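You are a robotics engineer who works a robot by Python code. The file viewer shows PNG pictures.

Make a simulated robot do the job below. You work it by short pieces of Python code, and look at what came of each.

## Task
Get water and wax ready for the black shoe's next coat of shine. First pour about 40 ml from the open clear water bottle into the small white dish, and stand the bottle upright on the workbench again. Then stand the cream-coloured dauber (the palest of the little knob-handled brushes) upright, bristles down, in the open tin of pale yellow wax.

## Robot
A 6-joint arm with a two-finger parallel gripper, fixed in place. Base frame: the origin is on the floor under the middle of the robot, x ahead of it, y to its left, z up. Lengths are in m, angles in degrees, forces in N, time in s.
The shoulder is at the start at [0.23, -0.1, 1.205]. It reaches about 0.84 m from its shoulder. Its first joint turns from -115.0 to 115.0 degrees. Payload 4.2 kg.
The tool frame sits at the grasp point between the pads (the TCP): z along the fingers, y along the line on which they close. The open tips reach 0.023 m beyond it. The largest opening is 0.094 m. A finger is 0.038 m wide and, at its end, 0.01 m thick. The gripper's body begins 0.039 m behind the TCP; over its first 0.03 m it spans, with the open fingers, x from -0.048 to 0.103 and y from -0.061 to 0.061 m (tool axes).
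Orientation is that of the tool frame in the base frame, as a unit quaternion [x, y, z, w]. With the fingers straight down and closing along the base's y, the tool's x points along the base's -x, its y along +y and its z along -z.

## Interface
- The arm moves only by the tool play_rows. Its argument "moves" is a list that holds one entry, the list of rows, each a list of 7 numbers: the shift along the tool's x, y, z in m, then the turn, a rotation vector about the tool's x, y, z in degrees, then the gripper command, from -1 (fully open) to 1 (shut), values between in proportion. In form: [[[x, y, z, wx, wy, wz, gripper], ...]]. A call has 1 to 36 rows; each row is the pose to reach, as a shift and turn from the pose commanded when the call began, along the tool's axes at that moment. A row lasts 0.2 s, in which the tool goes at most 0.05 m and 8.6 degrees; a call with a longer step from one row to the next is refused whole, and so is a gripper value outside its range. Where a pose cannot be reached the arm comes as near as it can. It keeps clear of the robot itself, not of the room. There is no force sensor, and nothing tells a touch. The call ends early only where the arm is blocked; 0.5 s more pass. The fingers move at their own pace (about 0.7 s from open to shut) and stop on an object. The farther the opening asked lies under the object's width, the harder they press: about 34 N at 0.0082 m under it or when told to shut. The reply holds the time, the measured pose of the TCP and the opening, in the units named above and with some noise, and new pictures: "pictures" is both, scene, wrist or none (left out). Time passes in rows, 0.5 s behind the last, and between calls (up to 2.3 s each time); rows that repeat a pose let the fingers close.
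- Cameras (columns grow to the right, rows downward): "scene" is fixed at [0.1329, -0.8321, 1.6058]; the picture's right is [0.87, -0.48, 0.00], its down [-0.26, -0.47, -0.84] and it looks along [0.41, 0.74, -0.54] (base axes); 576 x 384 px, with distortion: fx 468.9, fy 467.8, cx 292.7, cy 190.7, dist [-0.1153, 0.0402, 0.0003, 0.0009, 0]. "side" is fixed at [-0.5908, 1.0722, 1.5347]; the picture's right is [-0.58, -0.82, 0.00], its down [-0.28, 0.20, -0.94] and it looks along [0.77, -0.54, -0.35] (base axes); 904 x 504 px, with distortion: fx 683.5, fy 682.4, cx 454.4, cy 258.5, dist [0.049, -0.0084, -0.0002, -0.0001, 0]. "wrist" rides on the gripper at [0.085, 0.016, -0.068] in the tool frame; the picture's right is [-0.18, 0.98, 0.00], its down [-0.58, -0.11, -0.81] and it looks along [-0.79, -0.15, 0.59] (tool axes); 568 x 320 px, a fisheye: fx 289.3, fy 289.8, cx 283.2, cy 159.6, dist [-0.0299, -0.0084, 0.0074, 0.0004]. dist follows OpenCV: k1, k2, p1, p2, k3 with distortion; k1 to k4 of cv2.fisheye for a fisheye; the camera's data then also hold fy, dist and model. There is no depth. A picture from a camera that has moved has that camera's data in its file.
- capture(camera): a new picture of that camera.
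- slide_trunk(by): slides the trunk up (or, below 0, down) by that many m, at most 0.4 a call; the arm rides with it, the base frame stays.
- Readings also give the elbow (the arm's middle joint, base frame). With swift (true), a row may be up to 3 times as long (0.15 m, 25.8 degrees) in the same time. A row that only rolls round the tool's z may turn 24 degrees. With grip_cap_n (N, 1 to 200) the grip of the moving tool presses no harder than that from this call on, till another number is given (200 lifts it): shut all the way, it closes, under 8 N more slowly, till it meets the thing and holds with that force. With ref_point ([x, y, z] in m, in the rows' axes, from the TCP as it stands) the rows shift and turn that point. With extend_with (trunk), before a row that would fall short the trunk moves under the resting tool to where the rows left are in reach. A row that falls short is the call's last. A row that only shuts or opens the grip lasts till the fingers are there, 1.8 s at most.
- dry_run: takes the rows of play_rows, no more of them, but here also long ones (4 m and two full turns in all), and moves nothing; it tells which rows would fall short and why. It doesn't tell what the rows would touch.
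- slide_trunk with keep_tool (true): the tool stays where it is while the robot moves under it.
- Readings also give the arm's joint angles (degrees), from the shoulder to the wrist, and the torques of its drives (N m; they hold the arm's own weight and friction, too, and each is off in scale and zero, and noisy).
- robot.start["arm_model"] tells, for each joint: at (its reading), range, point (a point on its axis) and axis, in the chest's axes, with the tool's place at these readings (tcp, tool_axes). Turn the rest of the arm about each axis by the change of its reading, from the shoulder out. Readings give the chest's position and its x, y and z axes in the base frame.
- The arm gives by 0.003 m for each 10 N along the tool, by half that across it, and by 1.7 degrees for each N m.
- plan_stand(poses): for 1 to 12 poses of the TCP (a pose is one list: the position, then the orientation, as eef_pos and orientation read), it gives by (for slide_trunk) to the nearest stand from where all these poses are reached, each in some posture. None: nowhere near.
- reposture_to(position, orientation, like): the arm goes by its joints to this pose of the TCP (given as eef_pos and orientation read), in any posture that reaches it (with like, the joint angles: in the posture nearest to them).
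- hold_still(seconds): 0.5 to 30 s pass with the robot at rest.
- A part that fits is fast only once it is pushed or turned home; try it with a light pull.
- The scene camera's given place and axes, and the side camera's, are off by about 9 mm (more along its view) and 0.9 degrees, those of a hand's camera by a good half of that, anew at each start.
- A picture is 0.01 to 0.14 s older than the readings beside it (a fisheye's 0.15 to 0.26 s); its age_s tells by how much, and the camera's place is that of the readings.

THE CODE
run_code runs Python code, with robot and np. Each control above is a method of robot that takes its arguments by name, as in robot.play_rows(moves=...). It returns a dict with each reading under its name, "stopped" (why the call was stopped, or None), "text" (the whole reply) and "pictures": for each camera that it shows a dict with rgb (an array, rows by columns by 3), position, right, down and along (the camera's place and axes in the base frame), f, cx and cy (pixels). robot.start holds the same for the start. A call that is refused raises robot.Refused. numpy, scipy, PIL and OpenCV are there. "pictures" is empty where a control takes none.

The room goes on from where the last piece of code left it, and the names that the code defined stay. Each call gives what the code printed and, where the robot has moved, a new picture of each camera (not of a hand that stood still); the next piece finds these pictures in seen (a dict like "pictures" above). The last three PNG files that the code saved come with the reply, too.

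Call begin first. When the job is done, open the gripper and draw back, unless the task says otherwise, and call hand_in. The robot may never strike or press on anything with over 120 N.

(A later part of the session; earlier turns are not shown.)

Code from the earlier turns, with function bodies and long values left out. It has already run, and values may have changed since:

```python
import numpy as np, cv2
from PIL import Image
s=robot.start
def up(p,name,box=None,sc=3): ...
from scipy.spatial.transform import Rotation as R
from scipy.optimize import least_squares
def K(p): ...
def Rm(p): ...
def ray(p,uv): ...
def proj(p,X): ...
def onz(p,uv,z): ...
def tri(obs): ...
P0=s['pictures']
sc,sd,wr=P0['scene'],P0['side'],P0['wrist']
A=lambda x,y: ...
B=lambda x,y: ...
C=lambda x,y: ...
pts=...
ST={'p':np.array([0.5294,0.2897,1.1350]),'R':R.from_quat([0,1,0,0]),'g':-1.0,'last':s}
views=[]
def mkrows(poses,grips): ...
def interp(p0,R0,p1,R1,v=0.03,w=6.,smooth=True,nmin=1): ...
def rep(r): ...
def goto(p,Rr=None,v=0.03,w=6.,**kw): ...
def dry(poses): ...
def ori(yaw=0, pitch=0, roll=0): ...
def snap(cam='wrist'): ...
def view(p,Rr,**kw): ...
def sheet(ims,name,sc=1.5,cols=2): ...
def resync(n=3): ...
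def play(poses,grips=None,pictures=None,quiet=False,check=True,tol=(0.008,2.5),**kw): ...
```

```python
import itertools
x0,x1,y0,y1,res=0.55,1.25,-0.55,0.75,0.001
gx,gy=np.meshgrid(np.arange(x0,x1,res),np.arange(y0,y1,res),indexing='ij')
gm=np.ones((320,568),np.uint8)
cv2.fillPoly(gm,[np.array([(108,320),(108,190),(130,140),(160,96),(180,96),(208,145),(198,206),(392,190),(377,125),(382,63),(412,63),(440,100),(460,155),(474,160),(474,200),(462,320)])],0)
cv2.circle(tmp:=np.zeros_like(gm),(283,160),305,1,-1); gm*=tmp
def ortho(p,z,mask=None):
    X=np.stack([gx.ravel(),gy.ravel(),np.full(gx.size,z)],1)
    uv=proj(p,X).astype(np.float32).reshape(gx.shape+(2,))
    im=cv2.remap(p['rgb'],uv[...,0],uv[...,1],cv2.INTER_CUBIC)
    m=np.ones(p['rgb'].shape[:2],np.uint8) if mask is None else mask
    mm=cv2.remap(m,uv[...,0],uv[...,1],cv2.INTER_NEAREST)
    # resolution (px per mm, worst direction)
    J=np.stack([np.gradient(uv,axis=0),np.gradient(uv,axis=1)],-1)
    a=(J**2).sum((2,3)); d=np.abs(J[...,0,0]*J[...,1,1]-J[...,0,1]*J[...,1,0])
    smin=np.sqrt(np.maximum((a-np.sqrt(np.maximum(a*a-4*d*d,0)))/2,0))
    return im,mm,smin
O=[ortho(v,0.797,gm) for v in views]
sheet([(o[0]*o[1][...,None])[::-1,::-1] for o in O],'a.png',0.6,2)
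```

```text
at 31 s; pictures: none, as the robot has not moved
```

View /workdir/runs/start0/a.png

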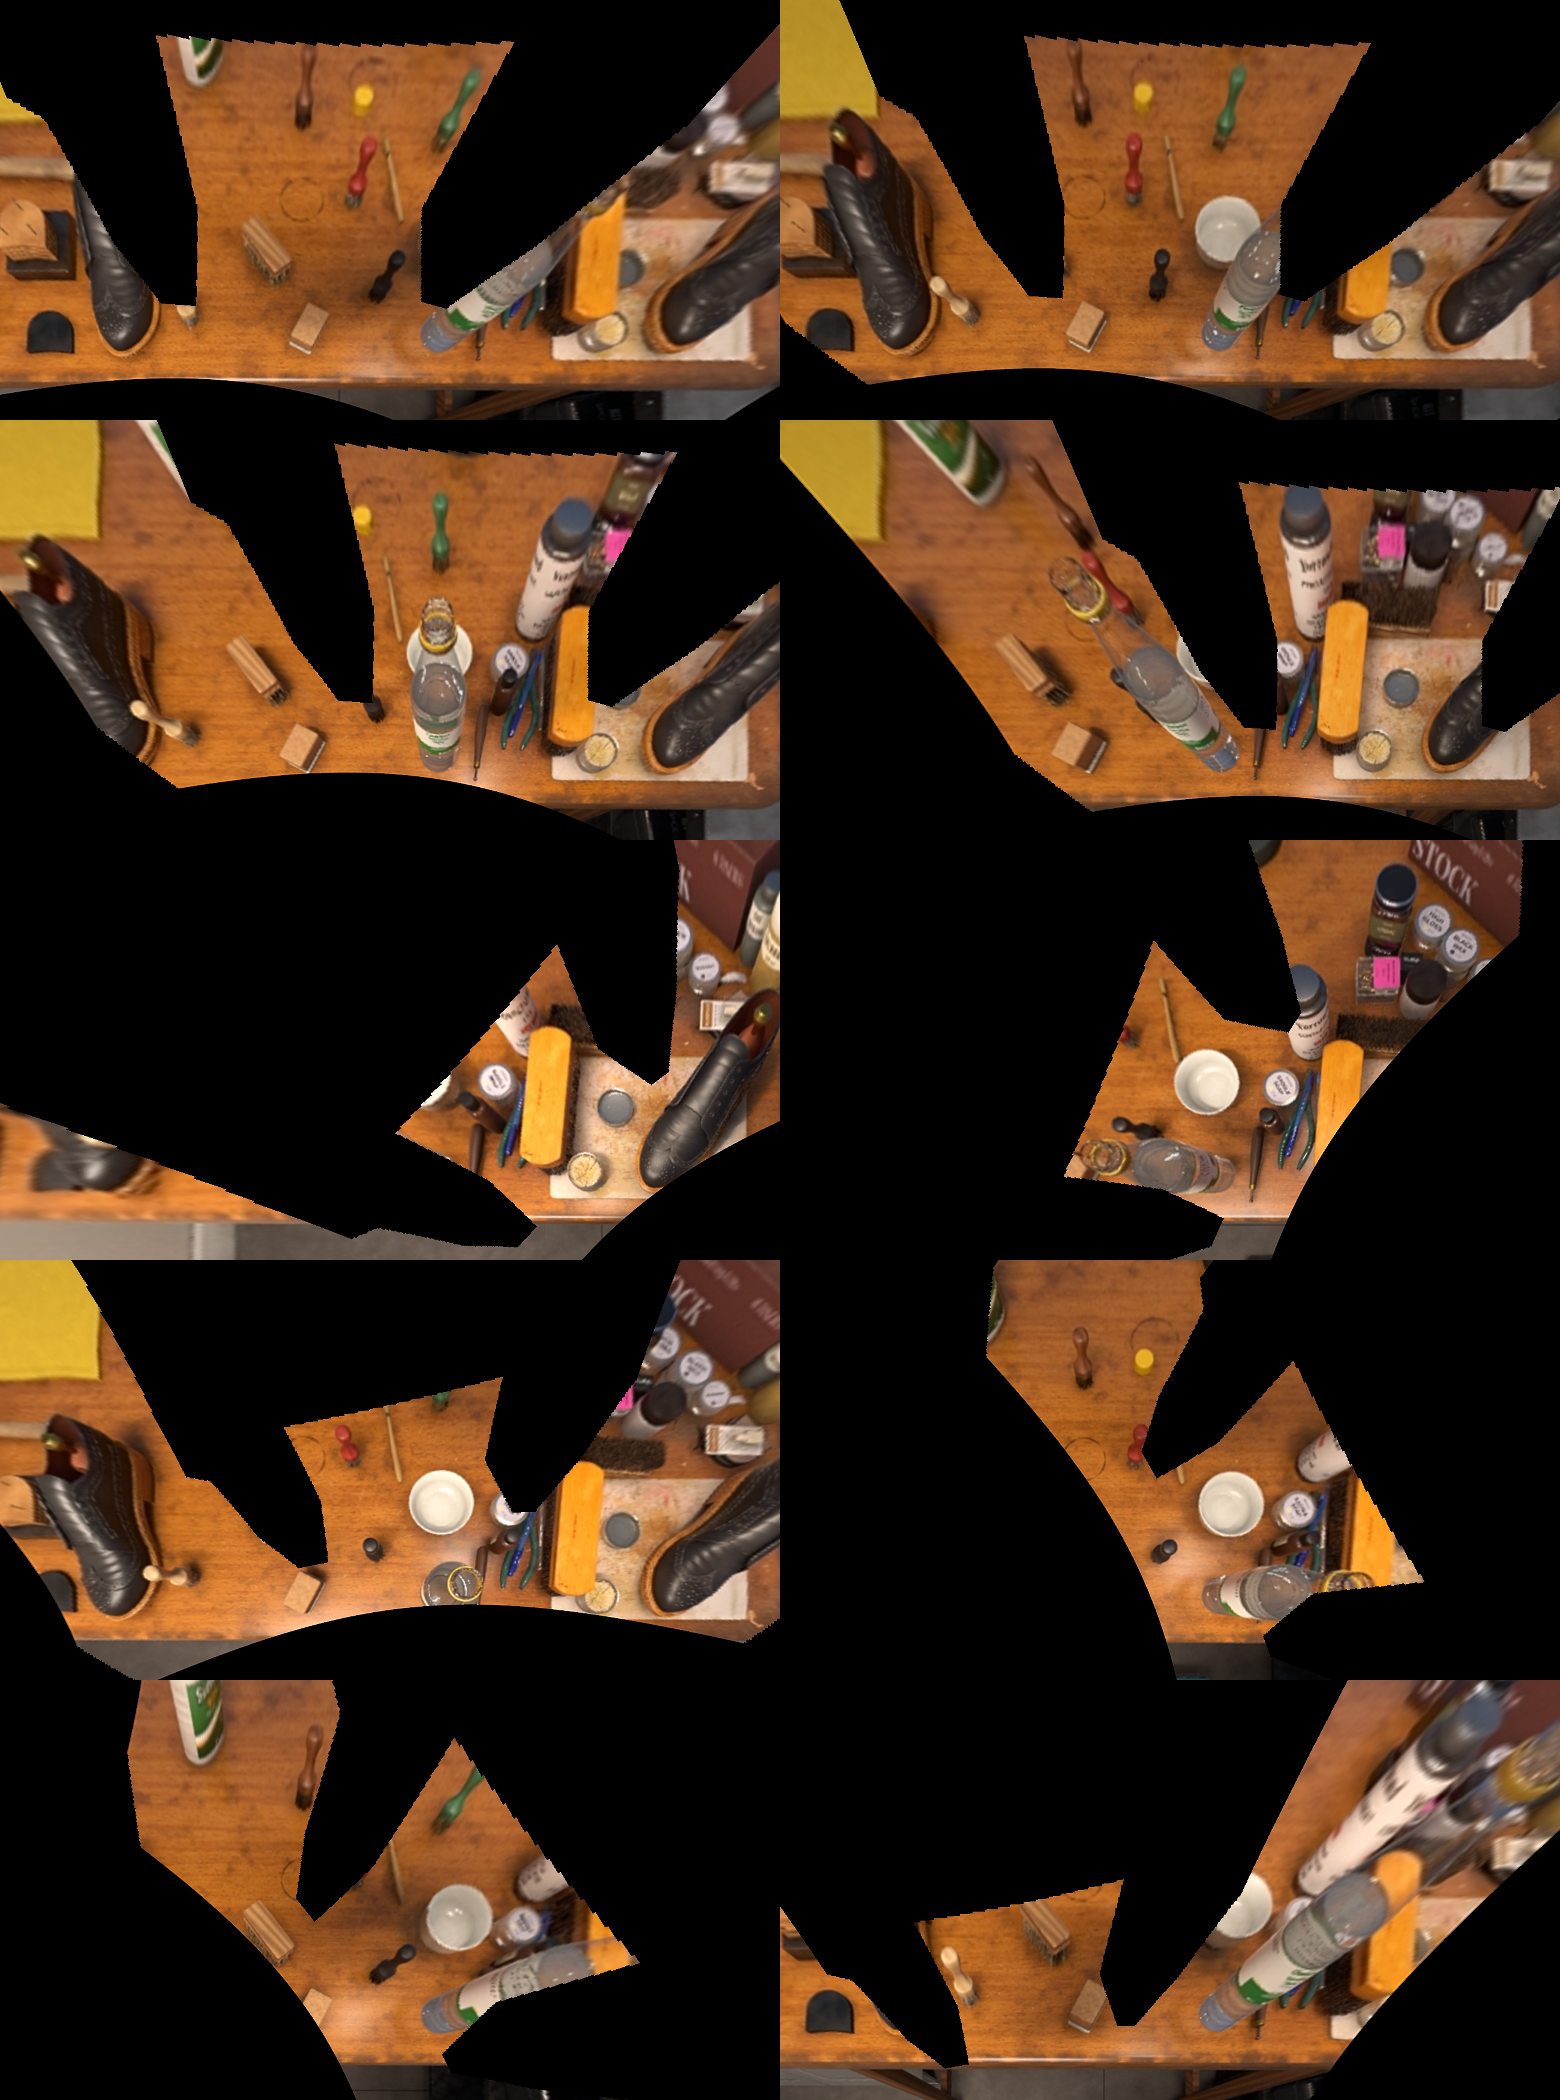

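```python
def prep(o):
    im,mm,sm=o
    hsv=cv2.cvtColor(cv2.GaussianBlur(im,(0,0),1),cv2.COLOR_RGB2HSV)
    g=np.log(im.astype(np.float32).mean(2)+10)
    b=cv2.GaussianBlur(g,(0,0),1.3)-cv2.GaussianBlur(g,(0,0),6)
    wood=((hsv[...,0]>6)&(hsv[...,0]<19)&(hsv[...,1]>110)&(hsv[...,2]>70)&(mm>0)&(sm>0.2)&(gx>0.625)).astype(np.uint8)
    return b,wood
def match(pa,pb,oa,ob,z,h=20,sr=14,thr=0.65,step=20):
    (ba,wa),(bb,wb)=oa,ob; out=[]
    ea=cv2.erode(wa,np.ones((2*h+9,2*h+9),np.uint8)); eb=cv2.erode(wb,np.ones((2*h+9,2*h+9),np.uint8))
    for i in range(h+sr,ba.shape[0]-h-sr-1,step):
        for j in range(h+sr,ba.shape[1]-h-sr-1,step):
            if not(ea[i,j] and eb[i,j]): continue
            c=cv2.matchTemplate(bb[i-h-sr:i+h+sr+1,j-h-sr:j+h+sr+1],ba[i-h:i+h+1,j-h:j+h+1],cv2.TM_CCOEFF_NORMED)
            a,b=np.unravel_index(c.argmax(),c.shape)
            if c[a,b]<thr or min(a,b)==0 or max(a,b)==2*sr: continue
            da=0.5*(c[a-1,b]-c[a+1,b])/(c[a-1,b]-2*c[a,b]+c[a+1,b]); db=0.5*(c[a,b-1]-c[a,b+1])/(c[a,b-1]-2*c[a,b]+c[a,b+1])
            Xa=np.array([gx[i,j],gy[i,j],z]); Xb=Xa+np.array([a-sr+da,b-sr+db,0])*res
            out.append((proj(pa,Xa),proj(pb,Xb),c[a,b]))
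    return out
PR=[prep(o) for o in O]
M=[]
for a,b in itertools.combinations(range(len(views)),2):
    m=match(views[a],views[b],PR[a],PR[b],0.797)
    if m: M.append((a,b,m))
print([(a,b,len(m)) for a,b,m in M])
def camdirs(p,uvs):
    pt=np.array(uvs,float).reshape(-1,1,2)
    n=(cv2.fisheye.undistortPoints if p['model']=='fisheye' else cv2.undistortPoints)(pt,K(p),np.array(p['dist'],float)).reshape(-1,2)
    return np.c_[n,np.ones(len(n))]
MD=[(a,b,camdirs(views[a],[x[0] for x in m]),camdirs(views[b],[x[1] for x in m])) for a,b,m in M]
def corr(p,x,y=None):
    q=dict(p); R0=Rm(p); pos=np.array(p['position'])+R0@x[:3]; R1=R0@R.from_rotvec(x[3:6]).as_matrix()
    if y is not None: pos=pos+y[:3]; R1=R.from_rotvec(y[3:6]).as_matrix()@R1
    q['position']=pos; q['right'],q['down'],q['along']=R1.T; return q
def hit(p,d,z):
    D=d@Rm(p).T; return (p['position']+D*((z-p['position'][2])/D[:,2])[:,None])[:,:2]
nv=len(views)
def resid(x):
    cs=[corr(v,x[:6],x[7+6*i:13+6*i]) for i,v in enumerate(views)]
    r=[((hit(cs[a],da,x[6])-hit(cs[b],db,x[6]))/0.001).ravel() for a,b,da,db in MD]
    r.append(x[:3]/0.004); r.append(x[3:6]/0.008)
    y=x[7:].reshape(-1,6); r.append((y[:,:3]/0.0005).ravel()*2); r.append((y[:,3:]/0.0015).ravel()*2)
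    return np.concatenate(r)
xx=np.zeros(7+6*nv); xx[6]=0.797
print(np.median(np.abs(resid(xx))))
so=least_squares(resid,xx,loss='soft_l1',x_scale=0.001)
print(np.median(np.abs(so.fun)),so.x[:7],np.degrees(so.x[3:6])); print(so.x[7:].reshape(-1,6))
print(np.sqrt(np.diag(np.linalg.inv(so.jac.T@so.jac)))[:7])
WX=so.x[:6].copy(); ZT=so.x[6]
```

```text
[(0, 1, 128), (0, 2, 63), (0, 3, 36), (0, 4, 1), (0, 5, 14), (0, 6, 68), (0, 7, 37), (0, 8, 114), (0, 9, 61), (1, 2, 79), (1, 3, 27), (1, 4, 1), (1, 5, 17), (1, 6, 79), (1, 7, 33), (1, 8, 56), (1, 9, 41), (2, 3, 20), (2, 4, 1), (2, 5, 5), (2, 6, 60), (2, 7, 11), (2, 8, 44), (2, 9, 42), (3, 4, 1), (3, 5, 1), (3, 6, 10), (3, 7, 1), (3, 8, 18), (3, 9, 15), (4, 5, 3), (4, 8, 2), (4, 9, 1), (5, 6, 22), (5, 7, 7), (5, 8, 13), (6, 7, 18), (6, 8, 31), (6, 9, 39), (7, 8, 55), (7, 9, 3), (8, 9, 6)]
2.0585220810026836
0.19253768944083038 [-0.0001 -0.0051 -0.0052 -0.0051  0.0033  0.0005  0.7928] [-0.2894  0.1913  0.0275]
[[ 0.0003 -0.0003  0.0003  0.0007 -0.      0.0002]
 [-0.0006 -0.0001 -0.0004  0.0001  0.0022  0.0017]
 [ 0.0002 -0.0006 -0.     -0.0017 -0.0011  0.0022]
 [ 0.0003  0.0008 -0.0001  0.     -0.0004 -0.0005]
 [-0.0002  0.0001 -0.0001  0.      0.0018  0.0008]
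 [-0.     -0.0001  0.0001  0.0001  0.0004 -0.0023]
 [ 0.0001  0.0001  0.0001  0.0004  0.0001 -0.0006]
 [-0.0001 -0.0001 -0.0001 -0.0007  0.0011 -0.0005]
 [-0.0001  0.0004 -0.     -0.0029 -0.0004 -0.0008]
 [-0.     -0.      0.0001 -0.0007  0.0008  0.0003]]
[0.0004 0.0009 0.0012 0.0006 0.0008 0.0008 0.0012]
at 31 s; pictures: none, as the robot has not moved
```

```python
CV=[corr(v,so.x[:6],so.x[7+6*i:13+6*i]) for i,v in enumerate(views)]
def W(p): return corr(p,WX)
def crop(p,X,half=40,sc=6,draw=None,grid=False):
    u,v=proj(p,X) if len(X)==3 else X
    u0,v0=int(round(u))-half,int(round(v))-half
    im=cv2.copyMakeBorder(p['rgb'],400,400,400,400,cv2.BORDER_CONSTANT)[v0+400:v0+400+2*half,u0+400:u0+400+2*half]
    im=cv2.resize(im,None,fx=sc,fy=sc,interpolation=cv2.INTER_CUBIC)
    if draw is not None:
        for c in draw:
            uv=np.atleast_2d(proj(p,c)); 
            for q in uv: cv2.circle(im,(int(round((q[0]-u0+.5)*sc-.5)),int(round((q[1]-v0+.5)*sc-.5))),1,(255,0,255),-1)
    if grid:
        for k in range((u0//10+1)*10,u0+2*half,10):
            x=int((k-u0+.5)*sc); cv2.line(im,(x,0),(x,8),(0,255,255),1); cv2.putText(im,str(k),(x-12,20),0,0.35,(0,255,255),1)
        for k in range((v0//10+1)*10,v0+2*half,10):
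            y=int((k-v0+.5)*sc); cv2.line(im,(0,y),(8,y),(0,255,255),1); cv2.putText(im,str(k),(10,y+4),0,0.35,(0,255,255),1)
    return im
def circ(c,r,z,n=40):
    a=np.linspace(0,2*np.pi,n,endpoint=False); return np.stack([c[0]+r*np.cos(a),c[1]+r*np.sin(a),np.full(n,z)],1)
sheet([crop(CV[i],[0.812,0.017,0.825],45,6,grid=True) for i in (1,5,6,7,8,9)],'a.png',1,3)
# calibrate fixed cams on the same plane matches
O=[ortho(v,ZT,gm) for v in CV]; PR=[prep(o) for o in O]
def calfix(p,x0_=None):
    q=p if x0_ is None else corr(p,x0_)
    o=ortho(q,ZT); o=(o[0],o[1],o[2]+0.15); pr=prep(o); Xs=[];uvs=[]
    for i in (0,1,2,3,6,7,8,9):
        b=cv2.GaussianBlur(PR[i][0],(0,0),2)
        for ua,ub,c in match(CV[i],q,(b,PR[i][1]),pr,ZT,h=25,sr=35 if x0_ is None else 8,thr=0.65):
            Xs.append(onz(CV[i],ua,ZT)); uvs.append(ub)
    return np.array(Xs),np.array(uvs)
FX={}
for nm in ('scene','side'):
    Xs,uvs=calfix(P0[nm]); print(nm,len(Xs))
    if len(Xs)>5:
        f=lambda x:np.r_[(proj(corr(P0[nm],x),Xs)-uvs).ravel()/0.4,x[:3]/0.008,x[3:]/0.012]
        o=least_squares(f,np.zeros(6),loss='cauchy',x_scale=0.001); print(o.x,np.median(np.abs(o.fun))*0.4); FX[nm]=o.x
```

```text
scene 355
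[ 0.0044  0.0133  0.0104  0.0042 -0.0001  0.0142] 0.07016291897063809
side 300
[-0.0052  0.001  -0.0045  0.0067 -0.0031 -0.0012] 0.07395635729236005
at 31 s; pictures: a.png
```

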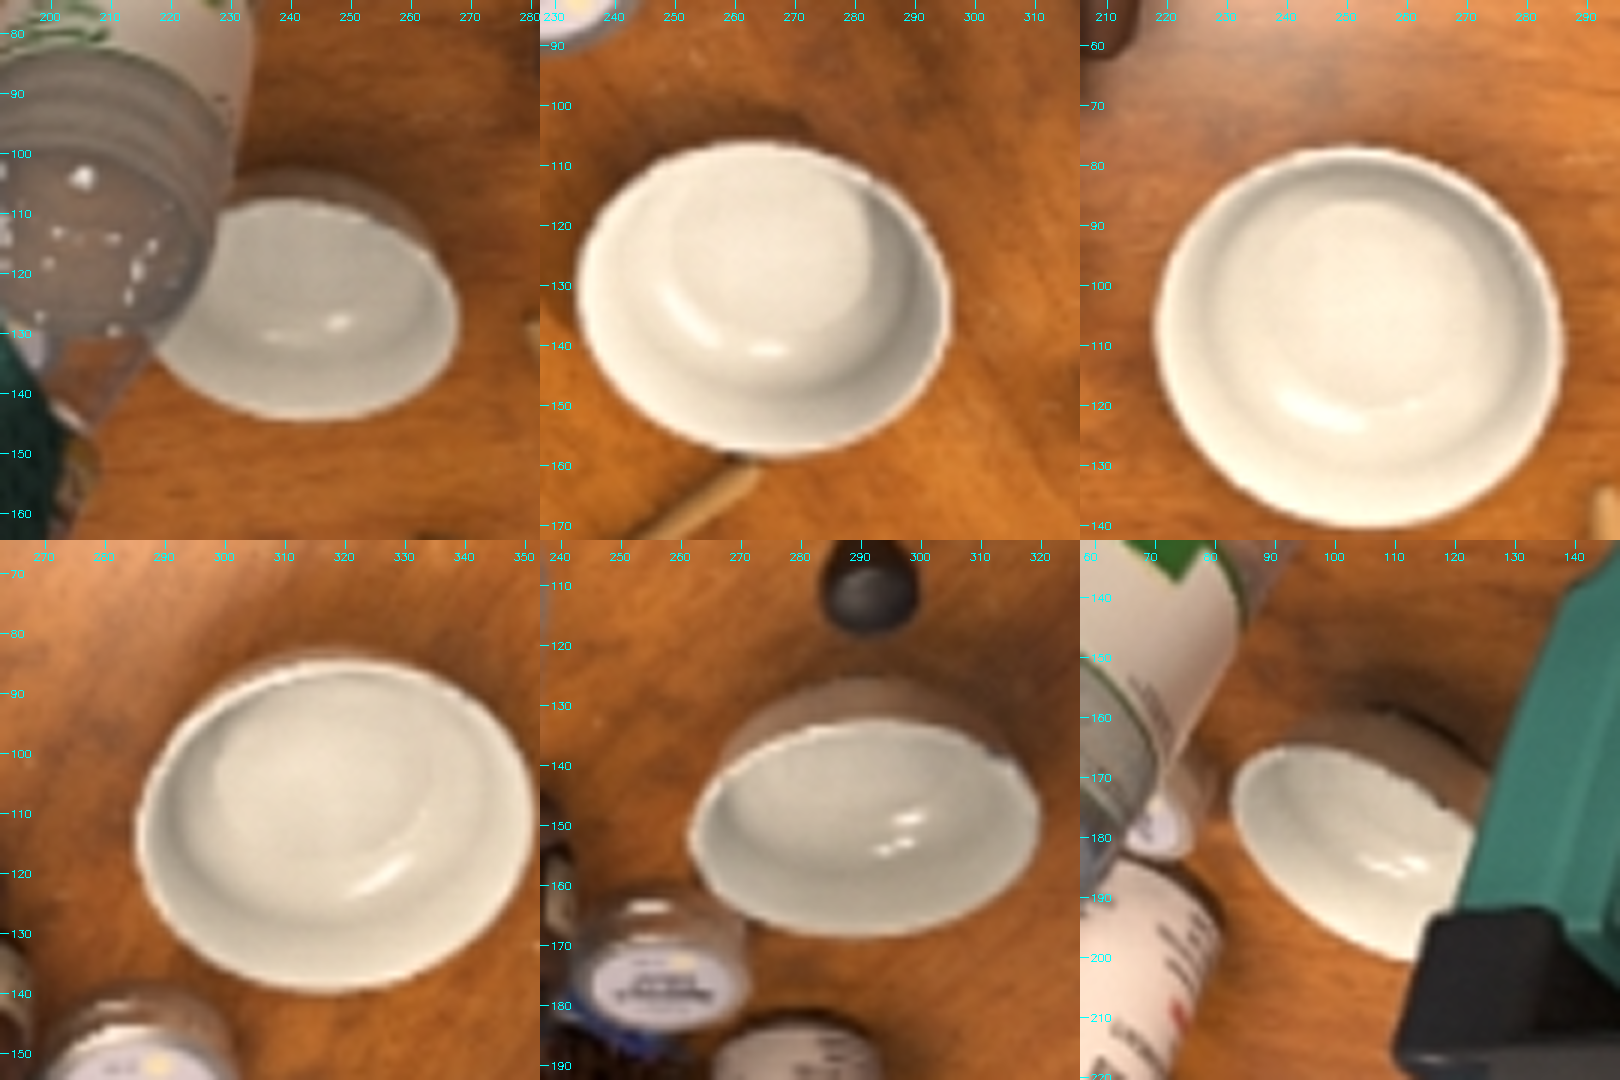

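View /workdir/runs/start0/a.png

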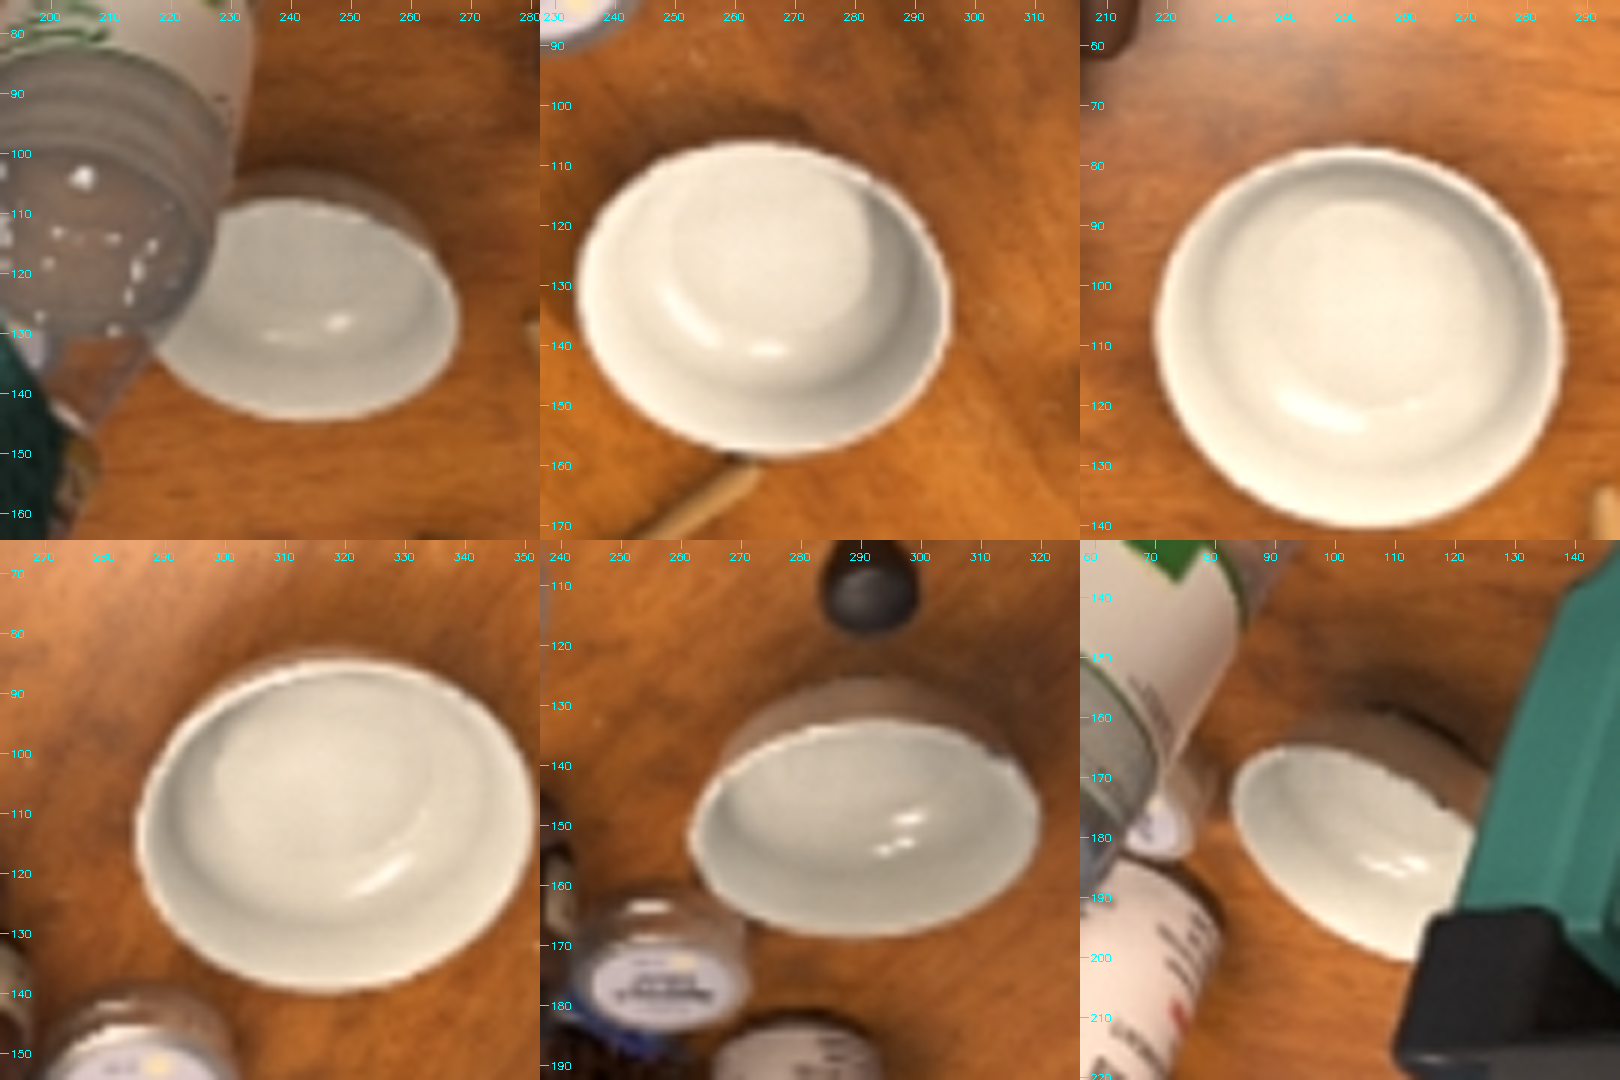

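```python
def CC(p,nm): return W(p) if nm=='wrist' else corr(p,FX[nm])
scc,sdc=CC(sc,'scene'),CC(sd,'side')
rep_={id(sc):scc,id(sd):sdc,id(wr):CV[0]}
for k,v in pts.items(): print(k,*tri([(rep_[id(p)],uv) for p,uv in v]))
from skimage import measure
```

```text
cream top [0.7152 0.4328 0.8654] [0.0007, 0.0007]
cream base [0.7135 0.4345 0.7946] [0.0016, 0.0001, 0.0016]
red top [0.9131 0.1639 0.8636] [0.0003, 0.0012, 0.001]
green top [1.0081 0.0198 0.8631] [0.0009, 0.0017, 0.0024]
brown top [1.0485 0.2485 0.8618] [0.0004, 0.0023, 0.0023]
black top [0.7493 0.1272 0.8668] [0.0001, 0.0001]
cap [1.0761 0.1485 0.8045] [0.0014, 0.0009, 0.0023]
dish [0.8295 0.0185 0.8281] [0.0001, 0.0001]
tin [ 0.6823 -0.2341  0.8189] [0.0022, 0.0007, 0.0029]
bottle mouth [0.6888 0.0202 1.0018] [0.002, 0.0039, 0.0055]
bottle base [0.69   0.0177 0.795 ] [0.0002, 0.0002]
Traceback (most recent call last):
  File "code10", line 6, in <module>
    from skimage import measure
ModuleNotFoundError: No module named 'skimage'
at 31 s; pictures: none, as the robot has not moved
```

```python
obs=[]
for i in (5,6,7,8):
    p=CV[i]; u,v=proj(p,[0.812,0.017,0.825])
    b=cv2.resize(p['rgb'][...,2],None,fx=4,fy=4,interpolation=cv2.INTER_CUBIC)
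    m=(b>(120 if i!=8 else 95)).astype(np.uint8); n,l=cv2.connectedComponents(m); m=(l==l[int(v*4),int(u*4)]).astype(np.uint8)
    c=max(cv2.findContours(m,cv2.RETR_EXTERNAL,cv2.CHAIN_APPROX_NONE)[0],key=len).reshape(-1,2)[::10]
    obs.append((p,camdirs(p,(c+.5)/4-.5)))
f=lambda x:np.concatenate([(np.linalg.norm(hit(p,d,x[2])-x[:2],axis=1)-x[3])*1e3 for p,d in obs])
o=least_squares(f,[0.812,0.017,0.825,0.045],loss='soft_l1',x_scale=0.001); print('dish',o.x,np.median(np.abs(o.fun))); DISH=o.x
sheet([crop(CV[i],[0.675,0.02,0.92],90,3,grid=True) for i in (2,3,5,7,9)]+[crop(scc,[0.675,0.02,0.9],45,6,grid=True)],'a.png',1,3)
```

```text
dish [0.8286 0.019  0.8283 0.0502] 0.27216315676229647
at 31 s; pictures: a.png
```

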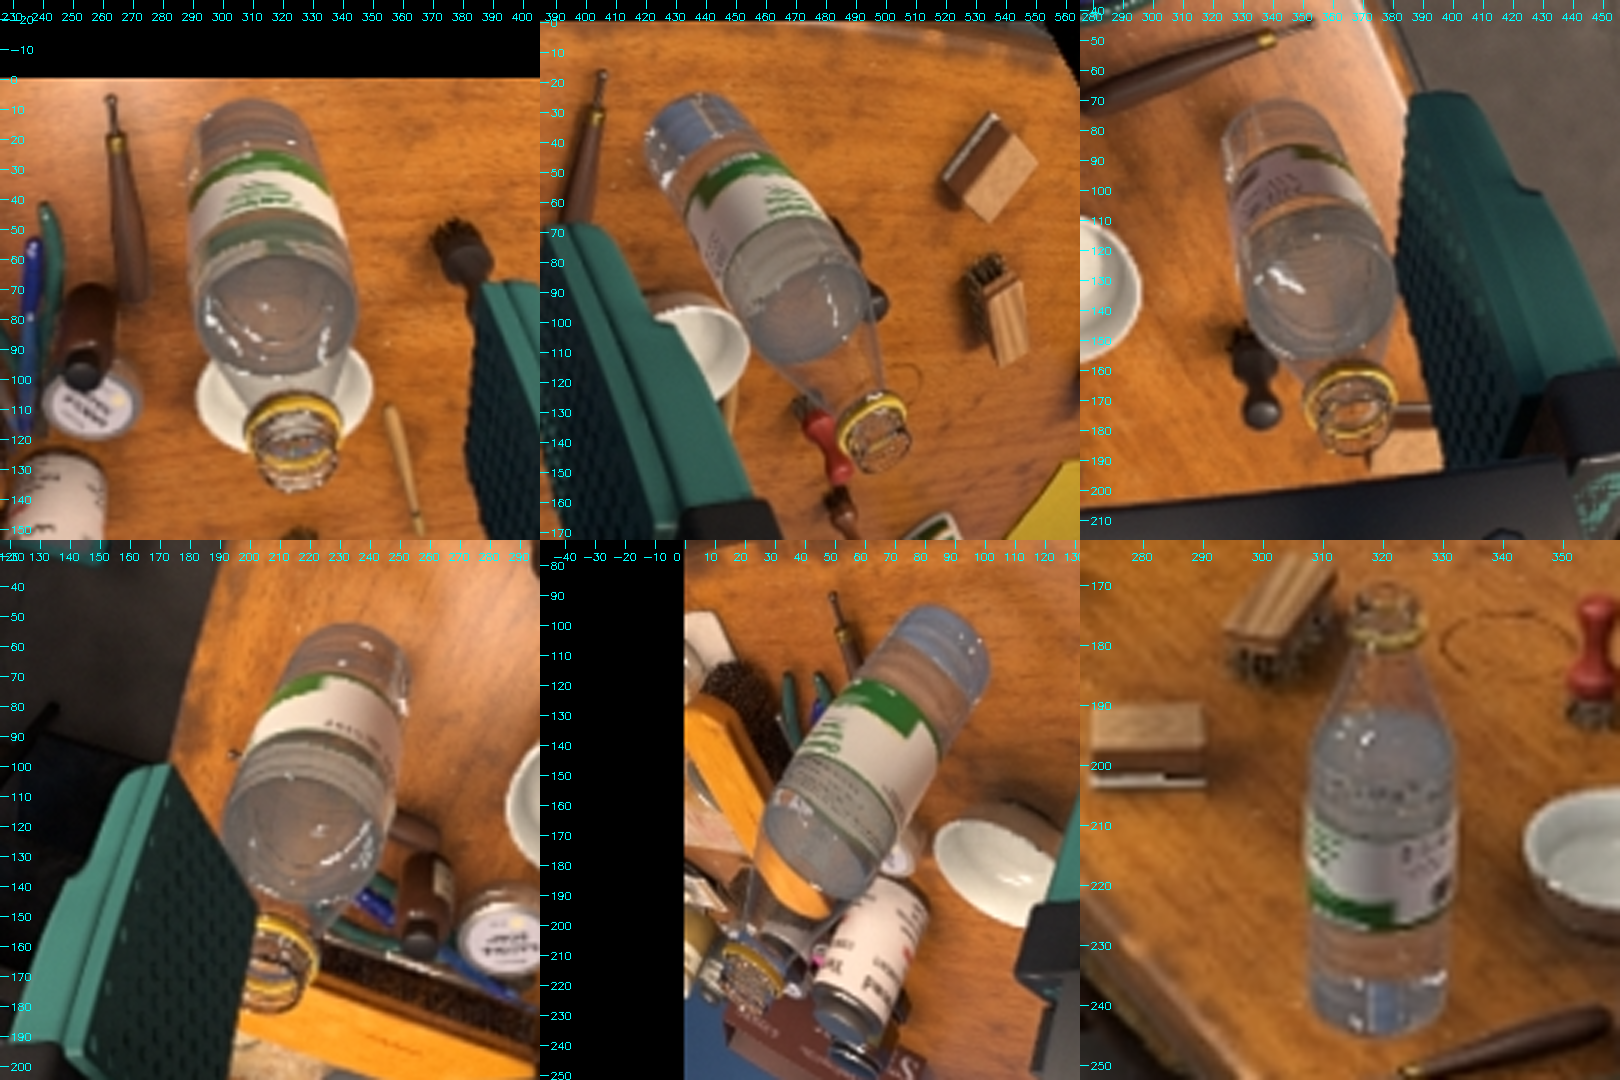

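```python
AM=s['arm_model']
def fk(q,chest=(0.2303,0.0,1.205)):
    T=np.eye(4); pts_=[]
    for i in range(7):
        ax=np.array(AM['axis'][i],float); pt=np.array(AM['point'][i],float)
        pts_.append((T@np.r_[pt,1])[:3]+chest)
        if not ax.any(): continue
        Rr=R.from_rotvec(ax/np.linalg.norm(ax)*np.radians(q[i]-AM['at'][i])).as_matrix()
        E=np.eye(4); E[:3,:3]=Rr; E[:3,3]=pt-Rr@pt; T=T@E
    p=(T@np.r_[AM['tcp'],1])[:3]+chest
    return p,R.from_matrix(T[:3,:3]@np.array(AM['tool_axes']).T),pts_
idx=[0,1,3,4,5,6]
def ik(p,Rr,q0,cz=1.205):
    def f(x):
        q=np.zeros(7); q[idx]=x; pp,RR,_=fk(q,(0.2303,0,cz)); return np.r_[(pp-p)*5,(RR*Rr.inv()).as_rotvec()]
    o=least_squares(f,np.array(q0,float)[idx]); q=np.zeros(7); q[idx]=o.x; return q,np.abs(o.fun).max()
print(fk(ST['last']['joint angles'])[0],ST['last']['eef_pos'])
for cz in (1.205,1.05,0.9):
  for yaw in (0,-10,10,35):
    for pit in (90,80):
        q,e=ik(np.array([0.685,0.018,0.875]),ori(yaw,pit,180),[-20,80,0,100,0,-90,-170],cz); print(cz,yaw,pit,np.round(q,0),round(e,4))
for pp,rr in [([0.56,0.02,0.94],ori(0,50)),([0.685,0.018,0.875],ori(0,90,180)),([0.685,0.018,0.875],ori(0,80,180))]:
    print(robot.plan_stand(poses=[list(pp)+list(map(float,rr.as_quat()))])['text'])
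    print(dry([(np.array([0.55,0.2,1.05]),ori(0,20)),(np.array(pp),rr)]))
```

```text
[0.5473 0.3137 1.0203] [0.5484, 0.3141, 1.0206]
1.205 0 90 [ -14.   91.    0.  107.  -40. -112. -218.] 0.0
1.205 0 80 [ -11.   88.    0.  110.  -54. -104. -231.] 0.0
1.205 -10 90 [ -16.   94.    0.  102.  -61. -120. -238.] 0.0
1.205 -10 80 [ -14.   92.    0.  105.  -77. -114. -251.] 0.0
1.205 10 90 [ -14.   88.    0.  109.  -13. -108. -192.] 0.0
1.205 10 80 [ -13.   83.    0.  114.  -19.  -98. -198.] 0.0
1.205 35 90 [ -14.   92.    0.  104.   53. -116. -130.] 0.0
1.205 35 80 [ -16.   90.    0.  107.   69. -110. -115.] 0.0
1.05 0 90 [ -13.   65.    0.  129.  -43. -109. -222.] 0.0
1.05 0 80 [ -10.   64.    0.  131.  -64. -101. -242.] 0.0
1.05 -10 90 [ -16.   69.    0.  125.  -63. -119. -240.] 0.0
1.05 -10 80 [ -14.   67.    0.  127.  -82. -114. -257.] 0.0
1.05 10 90 [ -13.   62.    0.  131.  -15. -103. -195.] 0.0
1.05 10 80 [ -10.   57.    0.  133.  -28.  -91. -208.] 0.0
1.05 35 90 [ -15.   67.    0.  127.   56. -115. -126.] 0.0
1.05 35 80 [ -17.   66.    0.  129.   76. -108. -108.] 0.0
0.9 0 90 [  -9.   43.    0.  139.  -75.  -99. -255.] 0.0
0.9 0 80 [ -10.   47.    0.  139. -114. -100. -293.] 0.0
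0.9 -10 90 [ -14.   46.    0.  135.  -86. -114. -266.] 0.0
0.9 -10 80 [ -15.   47.    0.  135. -111. -116. -288.] 0.0
0.9 10 90 [  -7.   36.    0.  141.  -45.  -85. -225.] 0.0
0.9 10 80 [  -7.   52.    0.  142. -136.  -86. -317.] 0.0
0.9 35 90 [ -17.   45.    0.  137.   83. -108.  -98.] 0.0
0.9 35 80 [ -16.   47.    0.  137.  111. -110.  -71.] 0.0
by: 0.0
every row is in reach
by: -0.1
would fall short: row 2 (row 2: joint 4 at its end (1 is at the shoulder); short by 0.061 m and 39.0 degrees; the last pose is in reach with the trunk moved by 0.05 m; with extend_with the robot looks for a place from which the rows are in reach)
by: 0.0
would fall short: row 2 (row 2: joint 4 at its end (1 is at the shoulder); short by 0.036 m and 24.0 degrees; another posture of the arm reaches the last pose; with extend_with the robot looks for a place from which the rows are in reach)
at 31 s; pictures: scene, wrist, side
```

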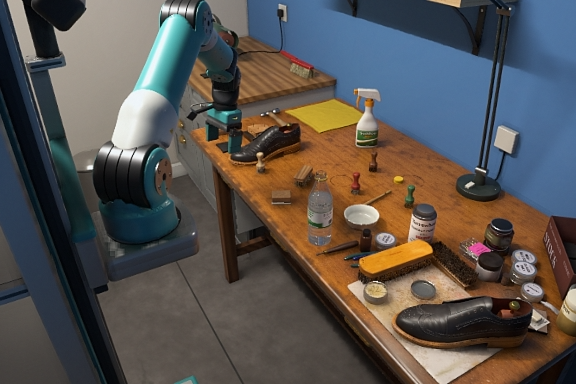

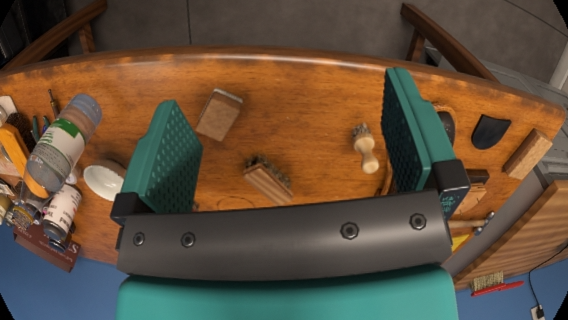

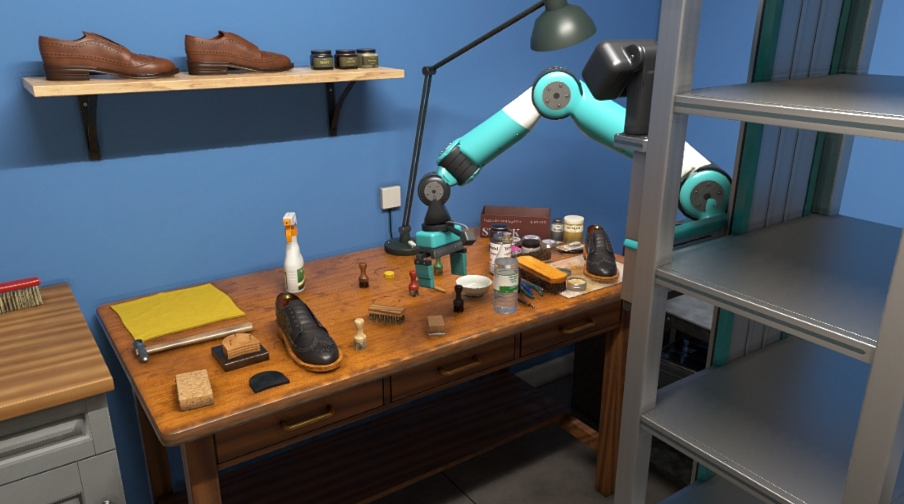

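```python
def campose(cpos,Rr): # TCP position for wanted camera position
    return np.array(cpos)-Rr.apply([0.085,0.016,-0.068])
goto([0.56,0.2,1.04],ori(20,20))
BV=[]
Rr=ori(25,45); BV.append(W(view(campose([0.51,-0.035,0.975],Rr),Rr)))
Rr=ori(25,42); BV.append(W(view(campose([0.51,-0.035,0.935],Rr),Rr)))
sheet(BV,'a.png',3,1)
```

```text
t 32.8 pos [0.5596, 0.2006, 1.04] err mm [-0.4  0.6  0. ] deg [0.02 0.24 0.24] gap 0.094 q [-47.3, 34.6, 0.0, 120.8, 8.9, 6.7, 24.6] elbow [0.3836, 0.0678, 1.4719]
t 35.5 pos [0.6173, -0.0042, 0.987] err mm [ 2.5 -0.4 -0. ] deg [-0.25  0.01  0.03] gap 0.094 q [-2.8, 46.5, 0.0, 140.9, -23.2, -47.7, -33.9] elbow [0.5052, -0.0823, 1.4189]
t 37.0 pos [0.6149, -0.0044, 0.9413] err mm [-0.3 -0.8 -0. ] deg [-0.37  0.04  0.09] gap 0.094 q [-3.5, 54.4, 0.0, 137.1, -21.9, -49.3, -33.6] elbow [0.5345, -0.0809, 1.3796]
at 37 s; pictures: scene, wrist, side, a.png
```

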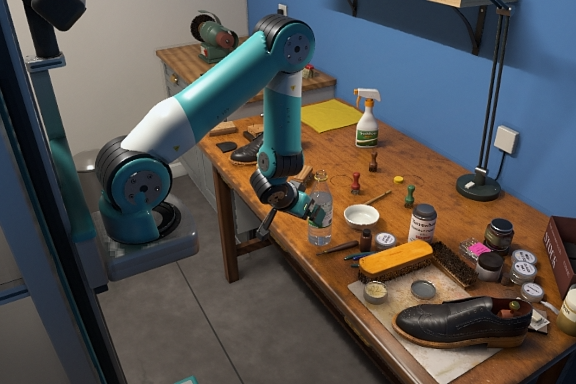

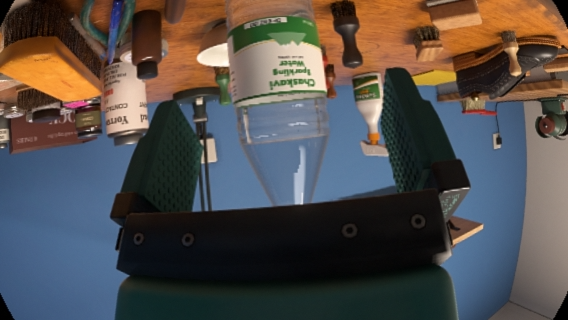

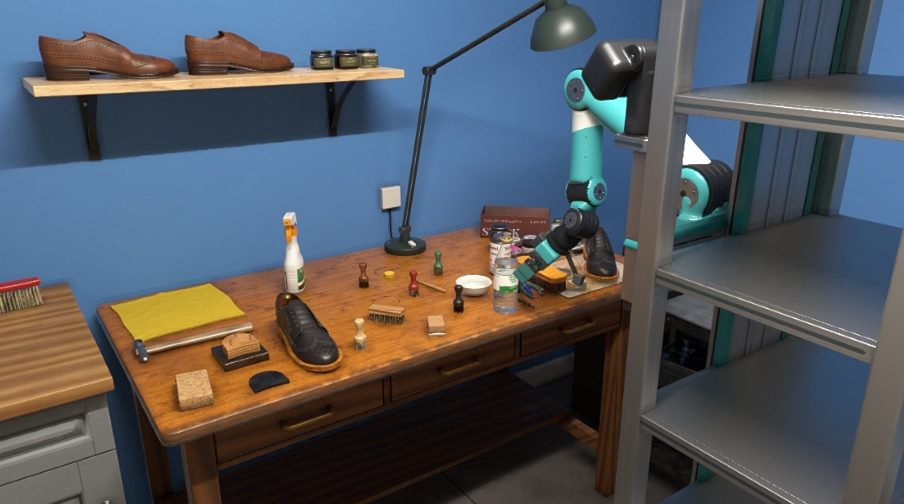

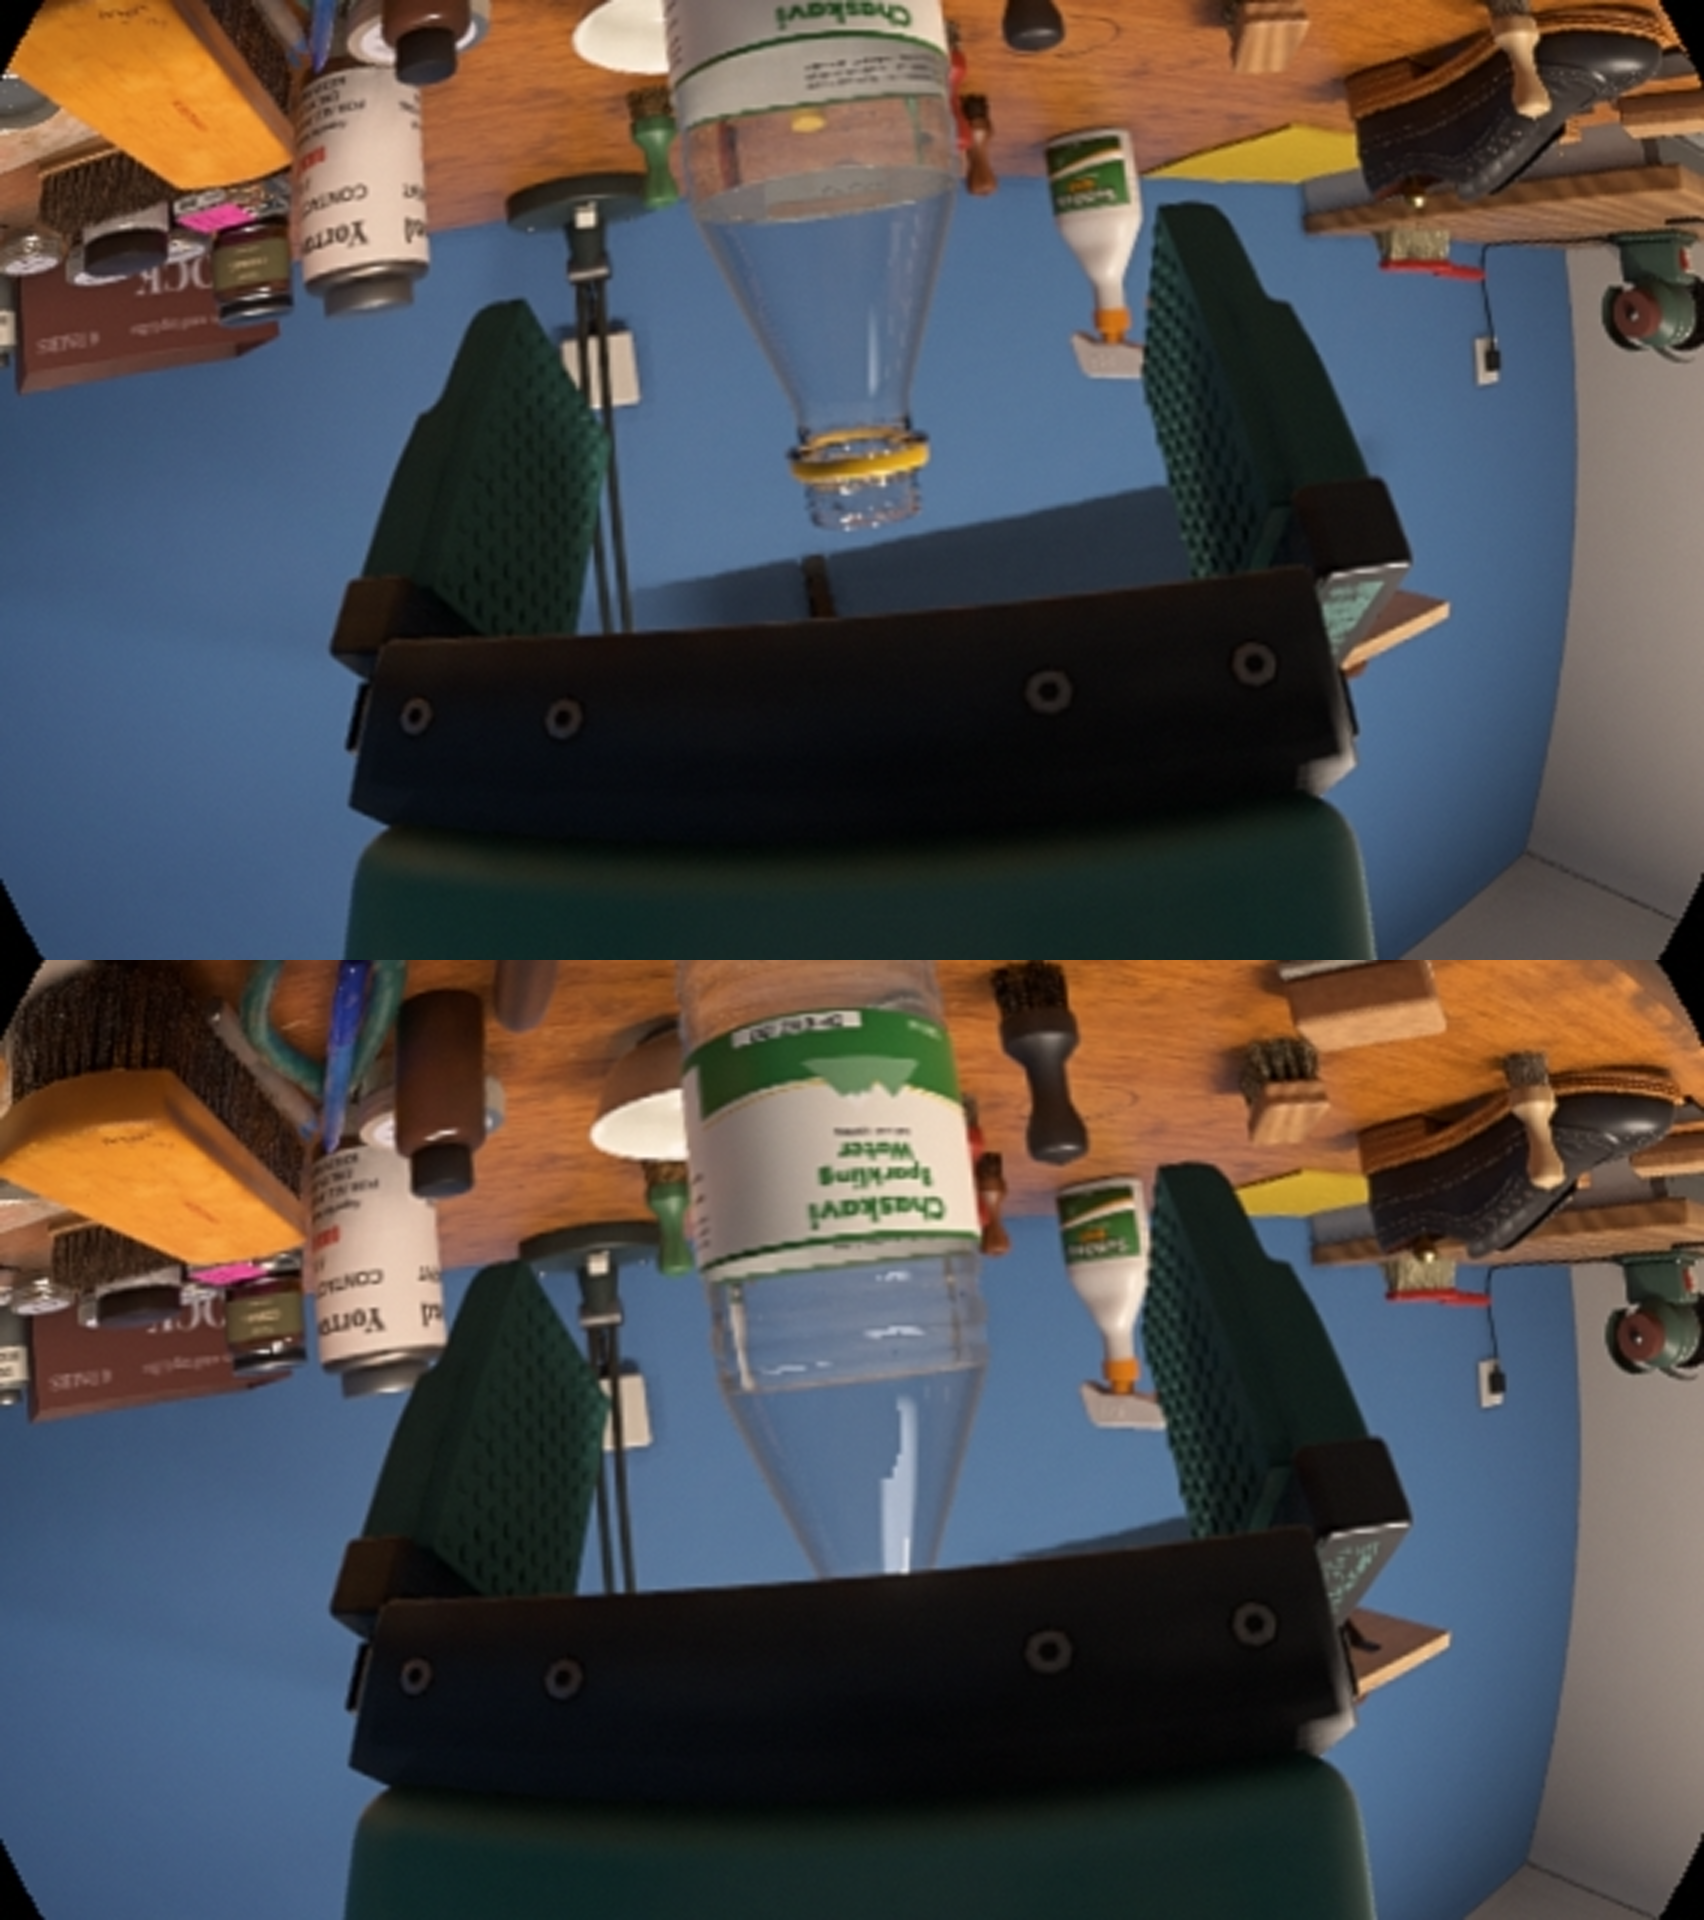

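```python
Rr=ori(25,30); BV.append(W(view(campose([0.50,-0.04,0.915],Rr),Rr)))
def ringc(p,X,h=32):
    u,v=map(int,proj(p,X)); im=p['rgb']; hsv=cv2.cvtColor(im,cv2.COLOR_RGB2HSV)
    m=(hsv[...,0]>=19)&(hsv[...,0]<33)&(hsv[...,1]>120)&(hsv[...,2]>100)
    mm=np.zeros_like(m); mm[max(0,v-h):v+h,max(0,u-h):u+h]=1; ys,xs=np.nonzero(m&mm); return np.c_[xs,ys]
ob=[(p,ringc(p,[0.689,0.018,0.987],26)) for p in (CV[2],CV[3],CV[5],CV[6],BV[0])]
print([len(o[1]) for o in ob])
def f(x):
    r=[]
    for p,uv in ob:
        c=proj(p,circ(x,x[3],x[2],200)); r.append(np.linalg.norm(uv[:,None]-c[None],axis=2).min(1))
    return np.concatenate(r)
o=least_squares(f,[0.689,0.018,0.987,0.015],loss='soft_l1',x_scale=0.001,diff_step=1e-4); print(o.x,np.median(o.fun)); BOT=o.x[:2].copy()
def profile(p,c,z0=0.785,z1=1.01,rs=0.00025,hw=0.045,grid=True):
    d=np.array(c[:2])-p['position'][:2]; D=np.linalg.norm(d); d/=D; l=np.array([d[1],-d[0]])
    zz,ss=np.meshgrid(np.arange(z1,z0,-rs),np.arange(-hw,hw,rs),indexing='ij')
    X=np.stack([c[0]+ss*l[0],c[1]+ss*l[1],zz],-1).reshape(-1,3)
    uv=proj(p,X).astype(np.float32).reshape(zz.shape+(2,)); im=cv2.remap(p['rgb'],uv[...,0],uv[...,1],cv2.INTER_CUBIC)
    if grid:
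        for z in np.arange(np.ceil(z0*100)/100,z1,0.01):
            y=int(round((z1-z)/rs)); cv2.line(im,(0,y),(12,y),(0,255,255),1); cv2.putText(im,'%.2f'%z,(14,y+4),0,0.35,(0,255,255),1)
    print('dist',D,'camz',p['position'][2]); return im
sheet([profile(p,BOT) for p in BV],'a.png',1.4,3)
```

```text
t 38.5 pos [0.6044, -0.0116, 0.8981] err mm [ 0.1 -2.6 -0.5] deg [-0.43 -0.02  0.23] gap 0.094 q [-7.3, 57.4, 0.0, 132.2, -10.9, -37.9, -22.6] elbow [0.5399, -0.0607, 1.3664]
[163, 80, 51, 166, 204]
[0.6886 0.0197 0.9934 0.015 ] 0.929050990388152
dist 0.18972348538212028 camz 0.9697443461552583
dist 0.19245512616533075 camz 0.9301693821605559
dist 0.20437171255507577 camz 0.9101291800408452
at 39 s; pictures: scene, wrist, side, a.png
```

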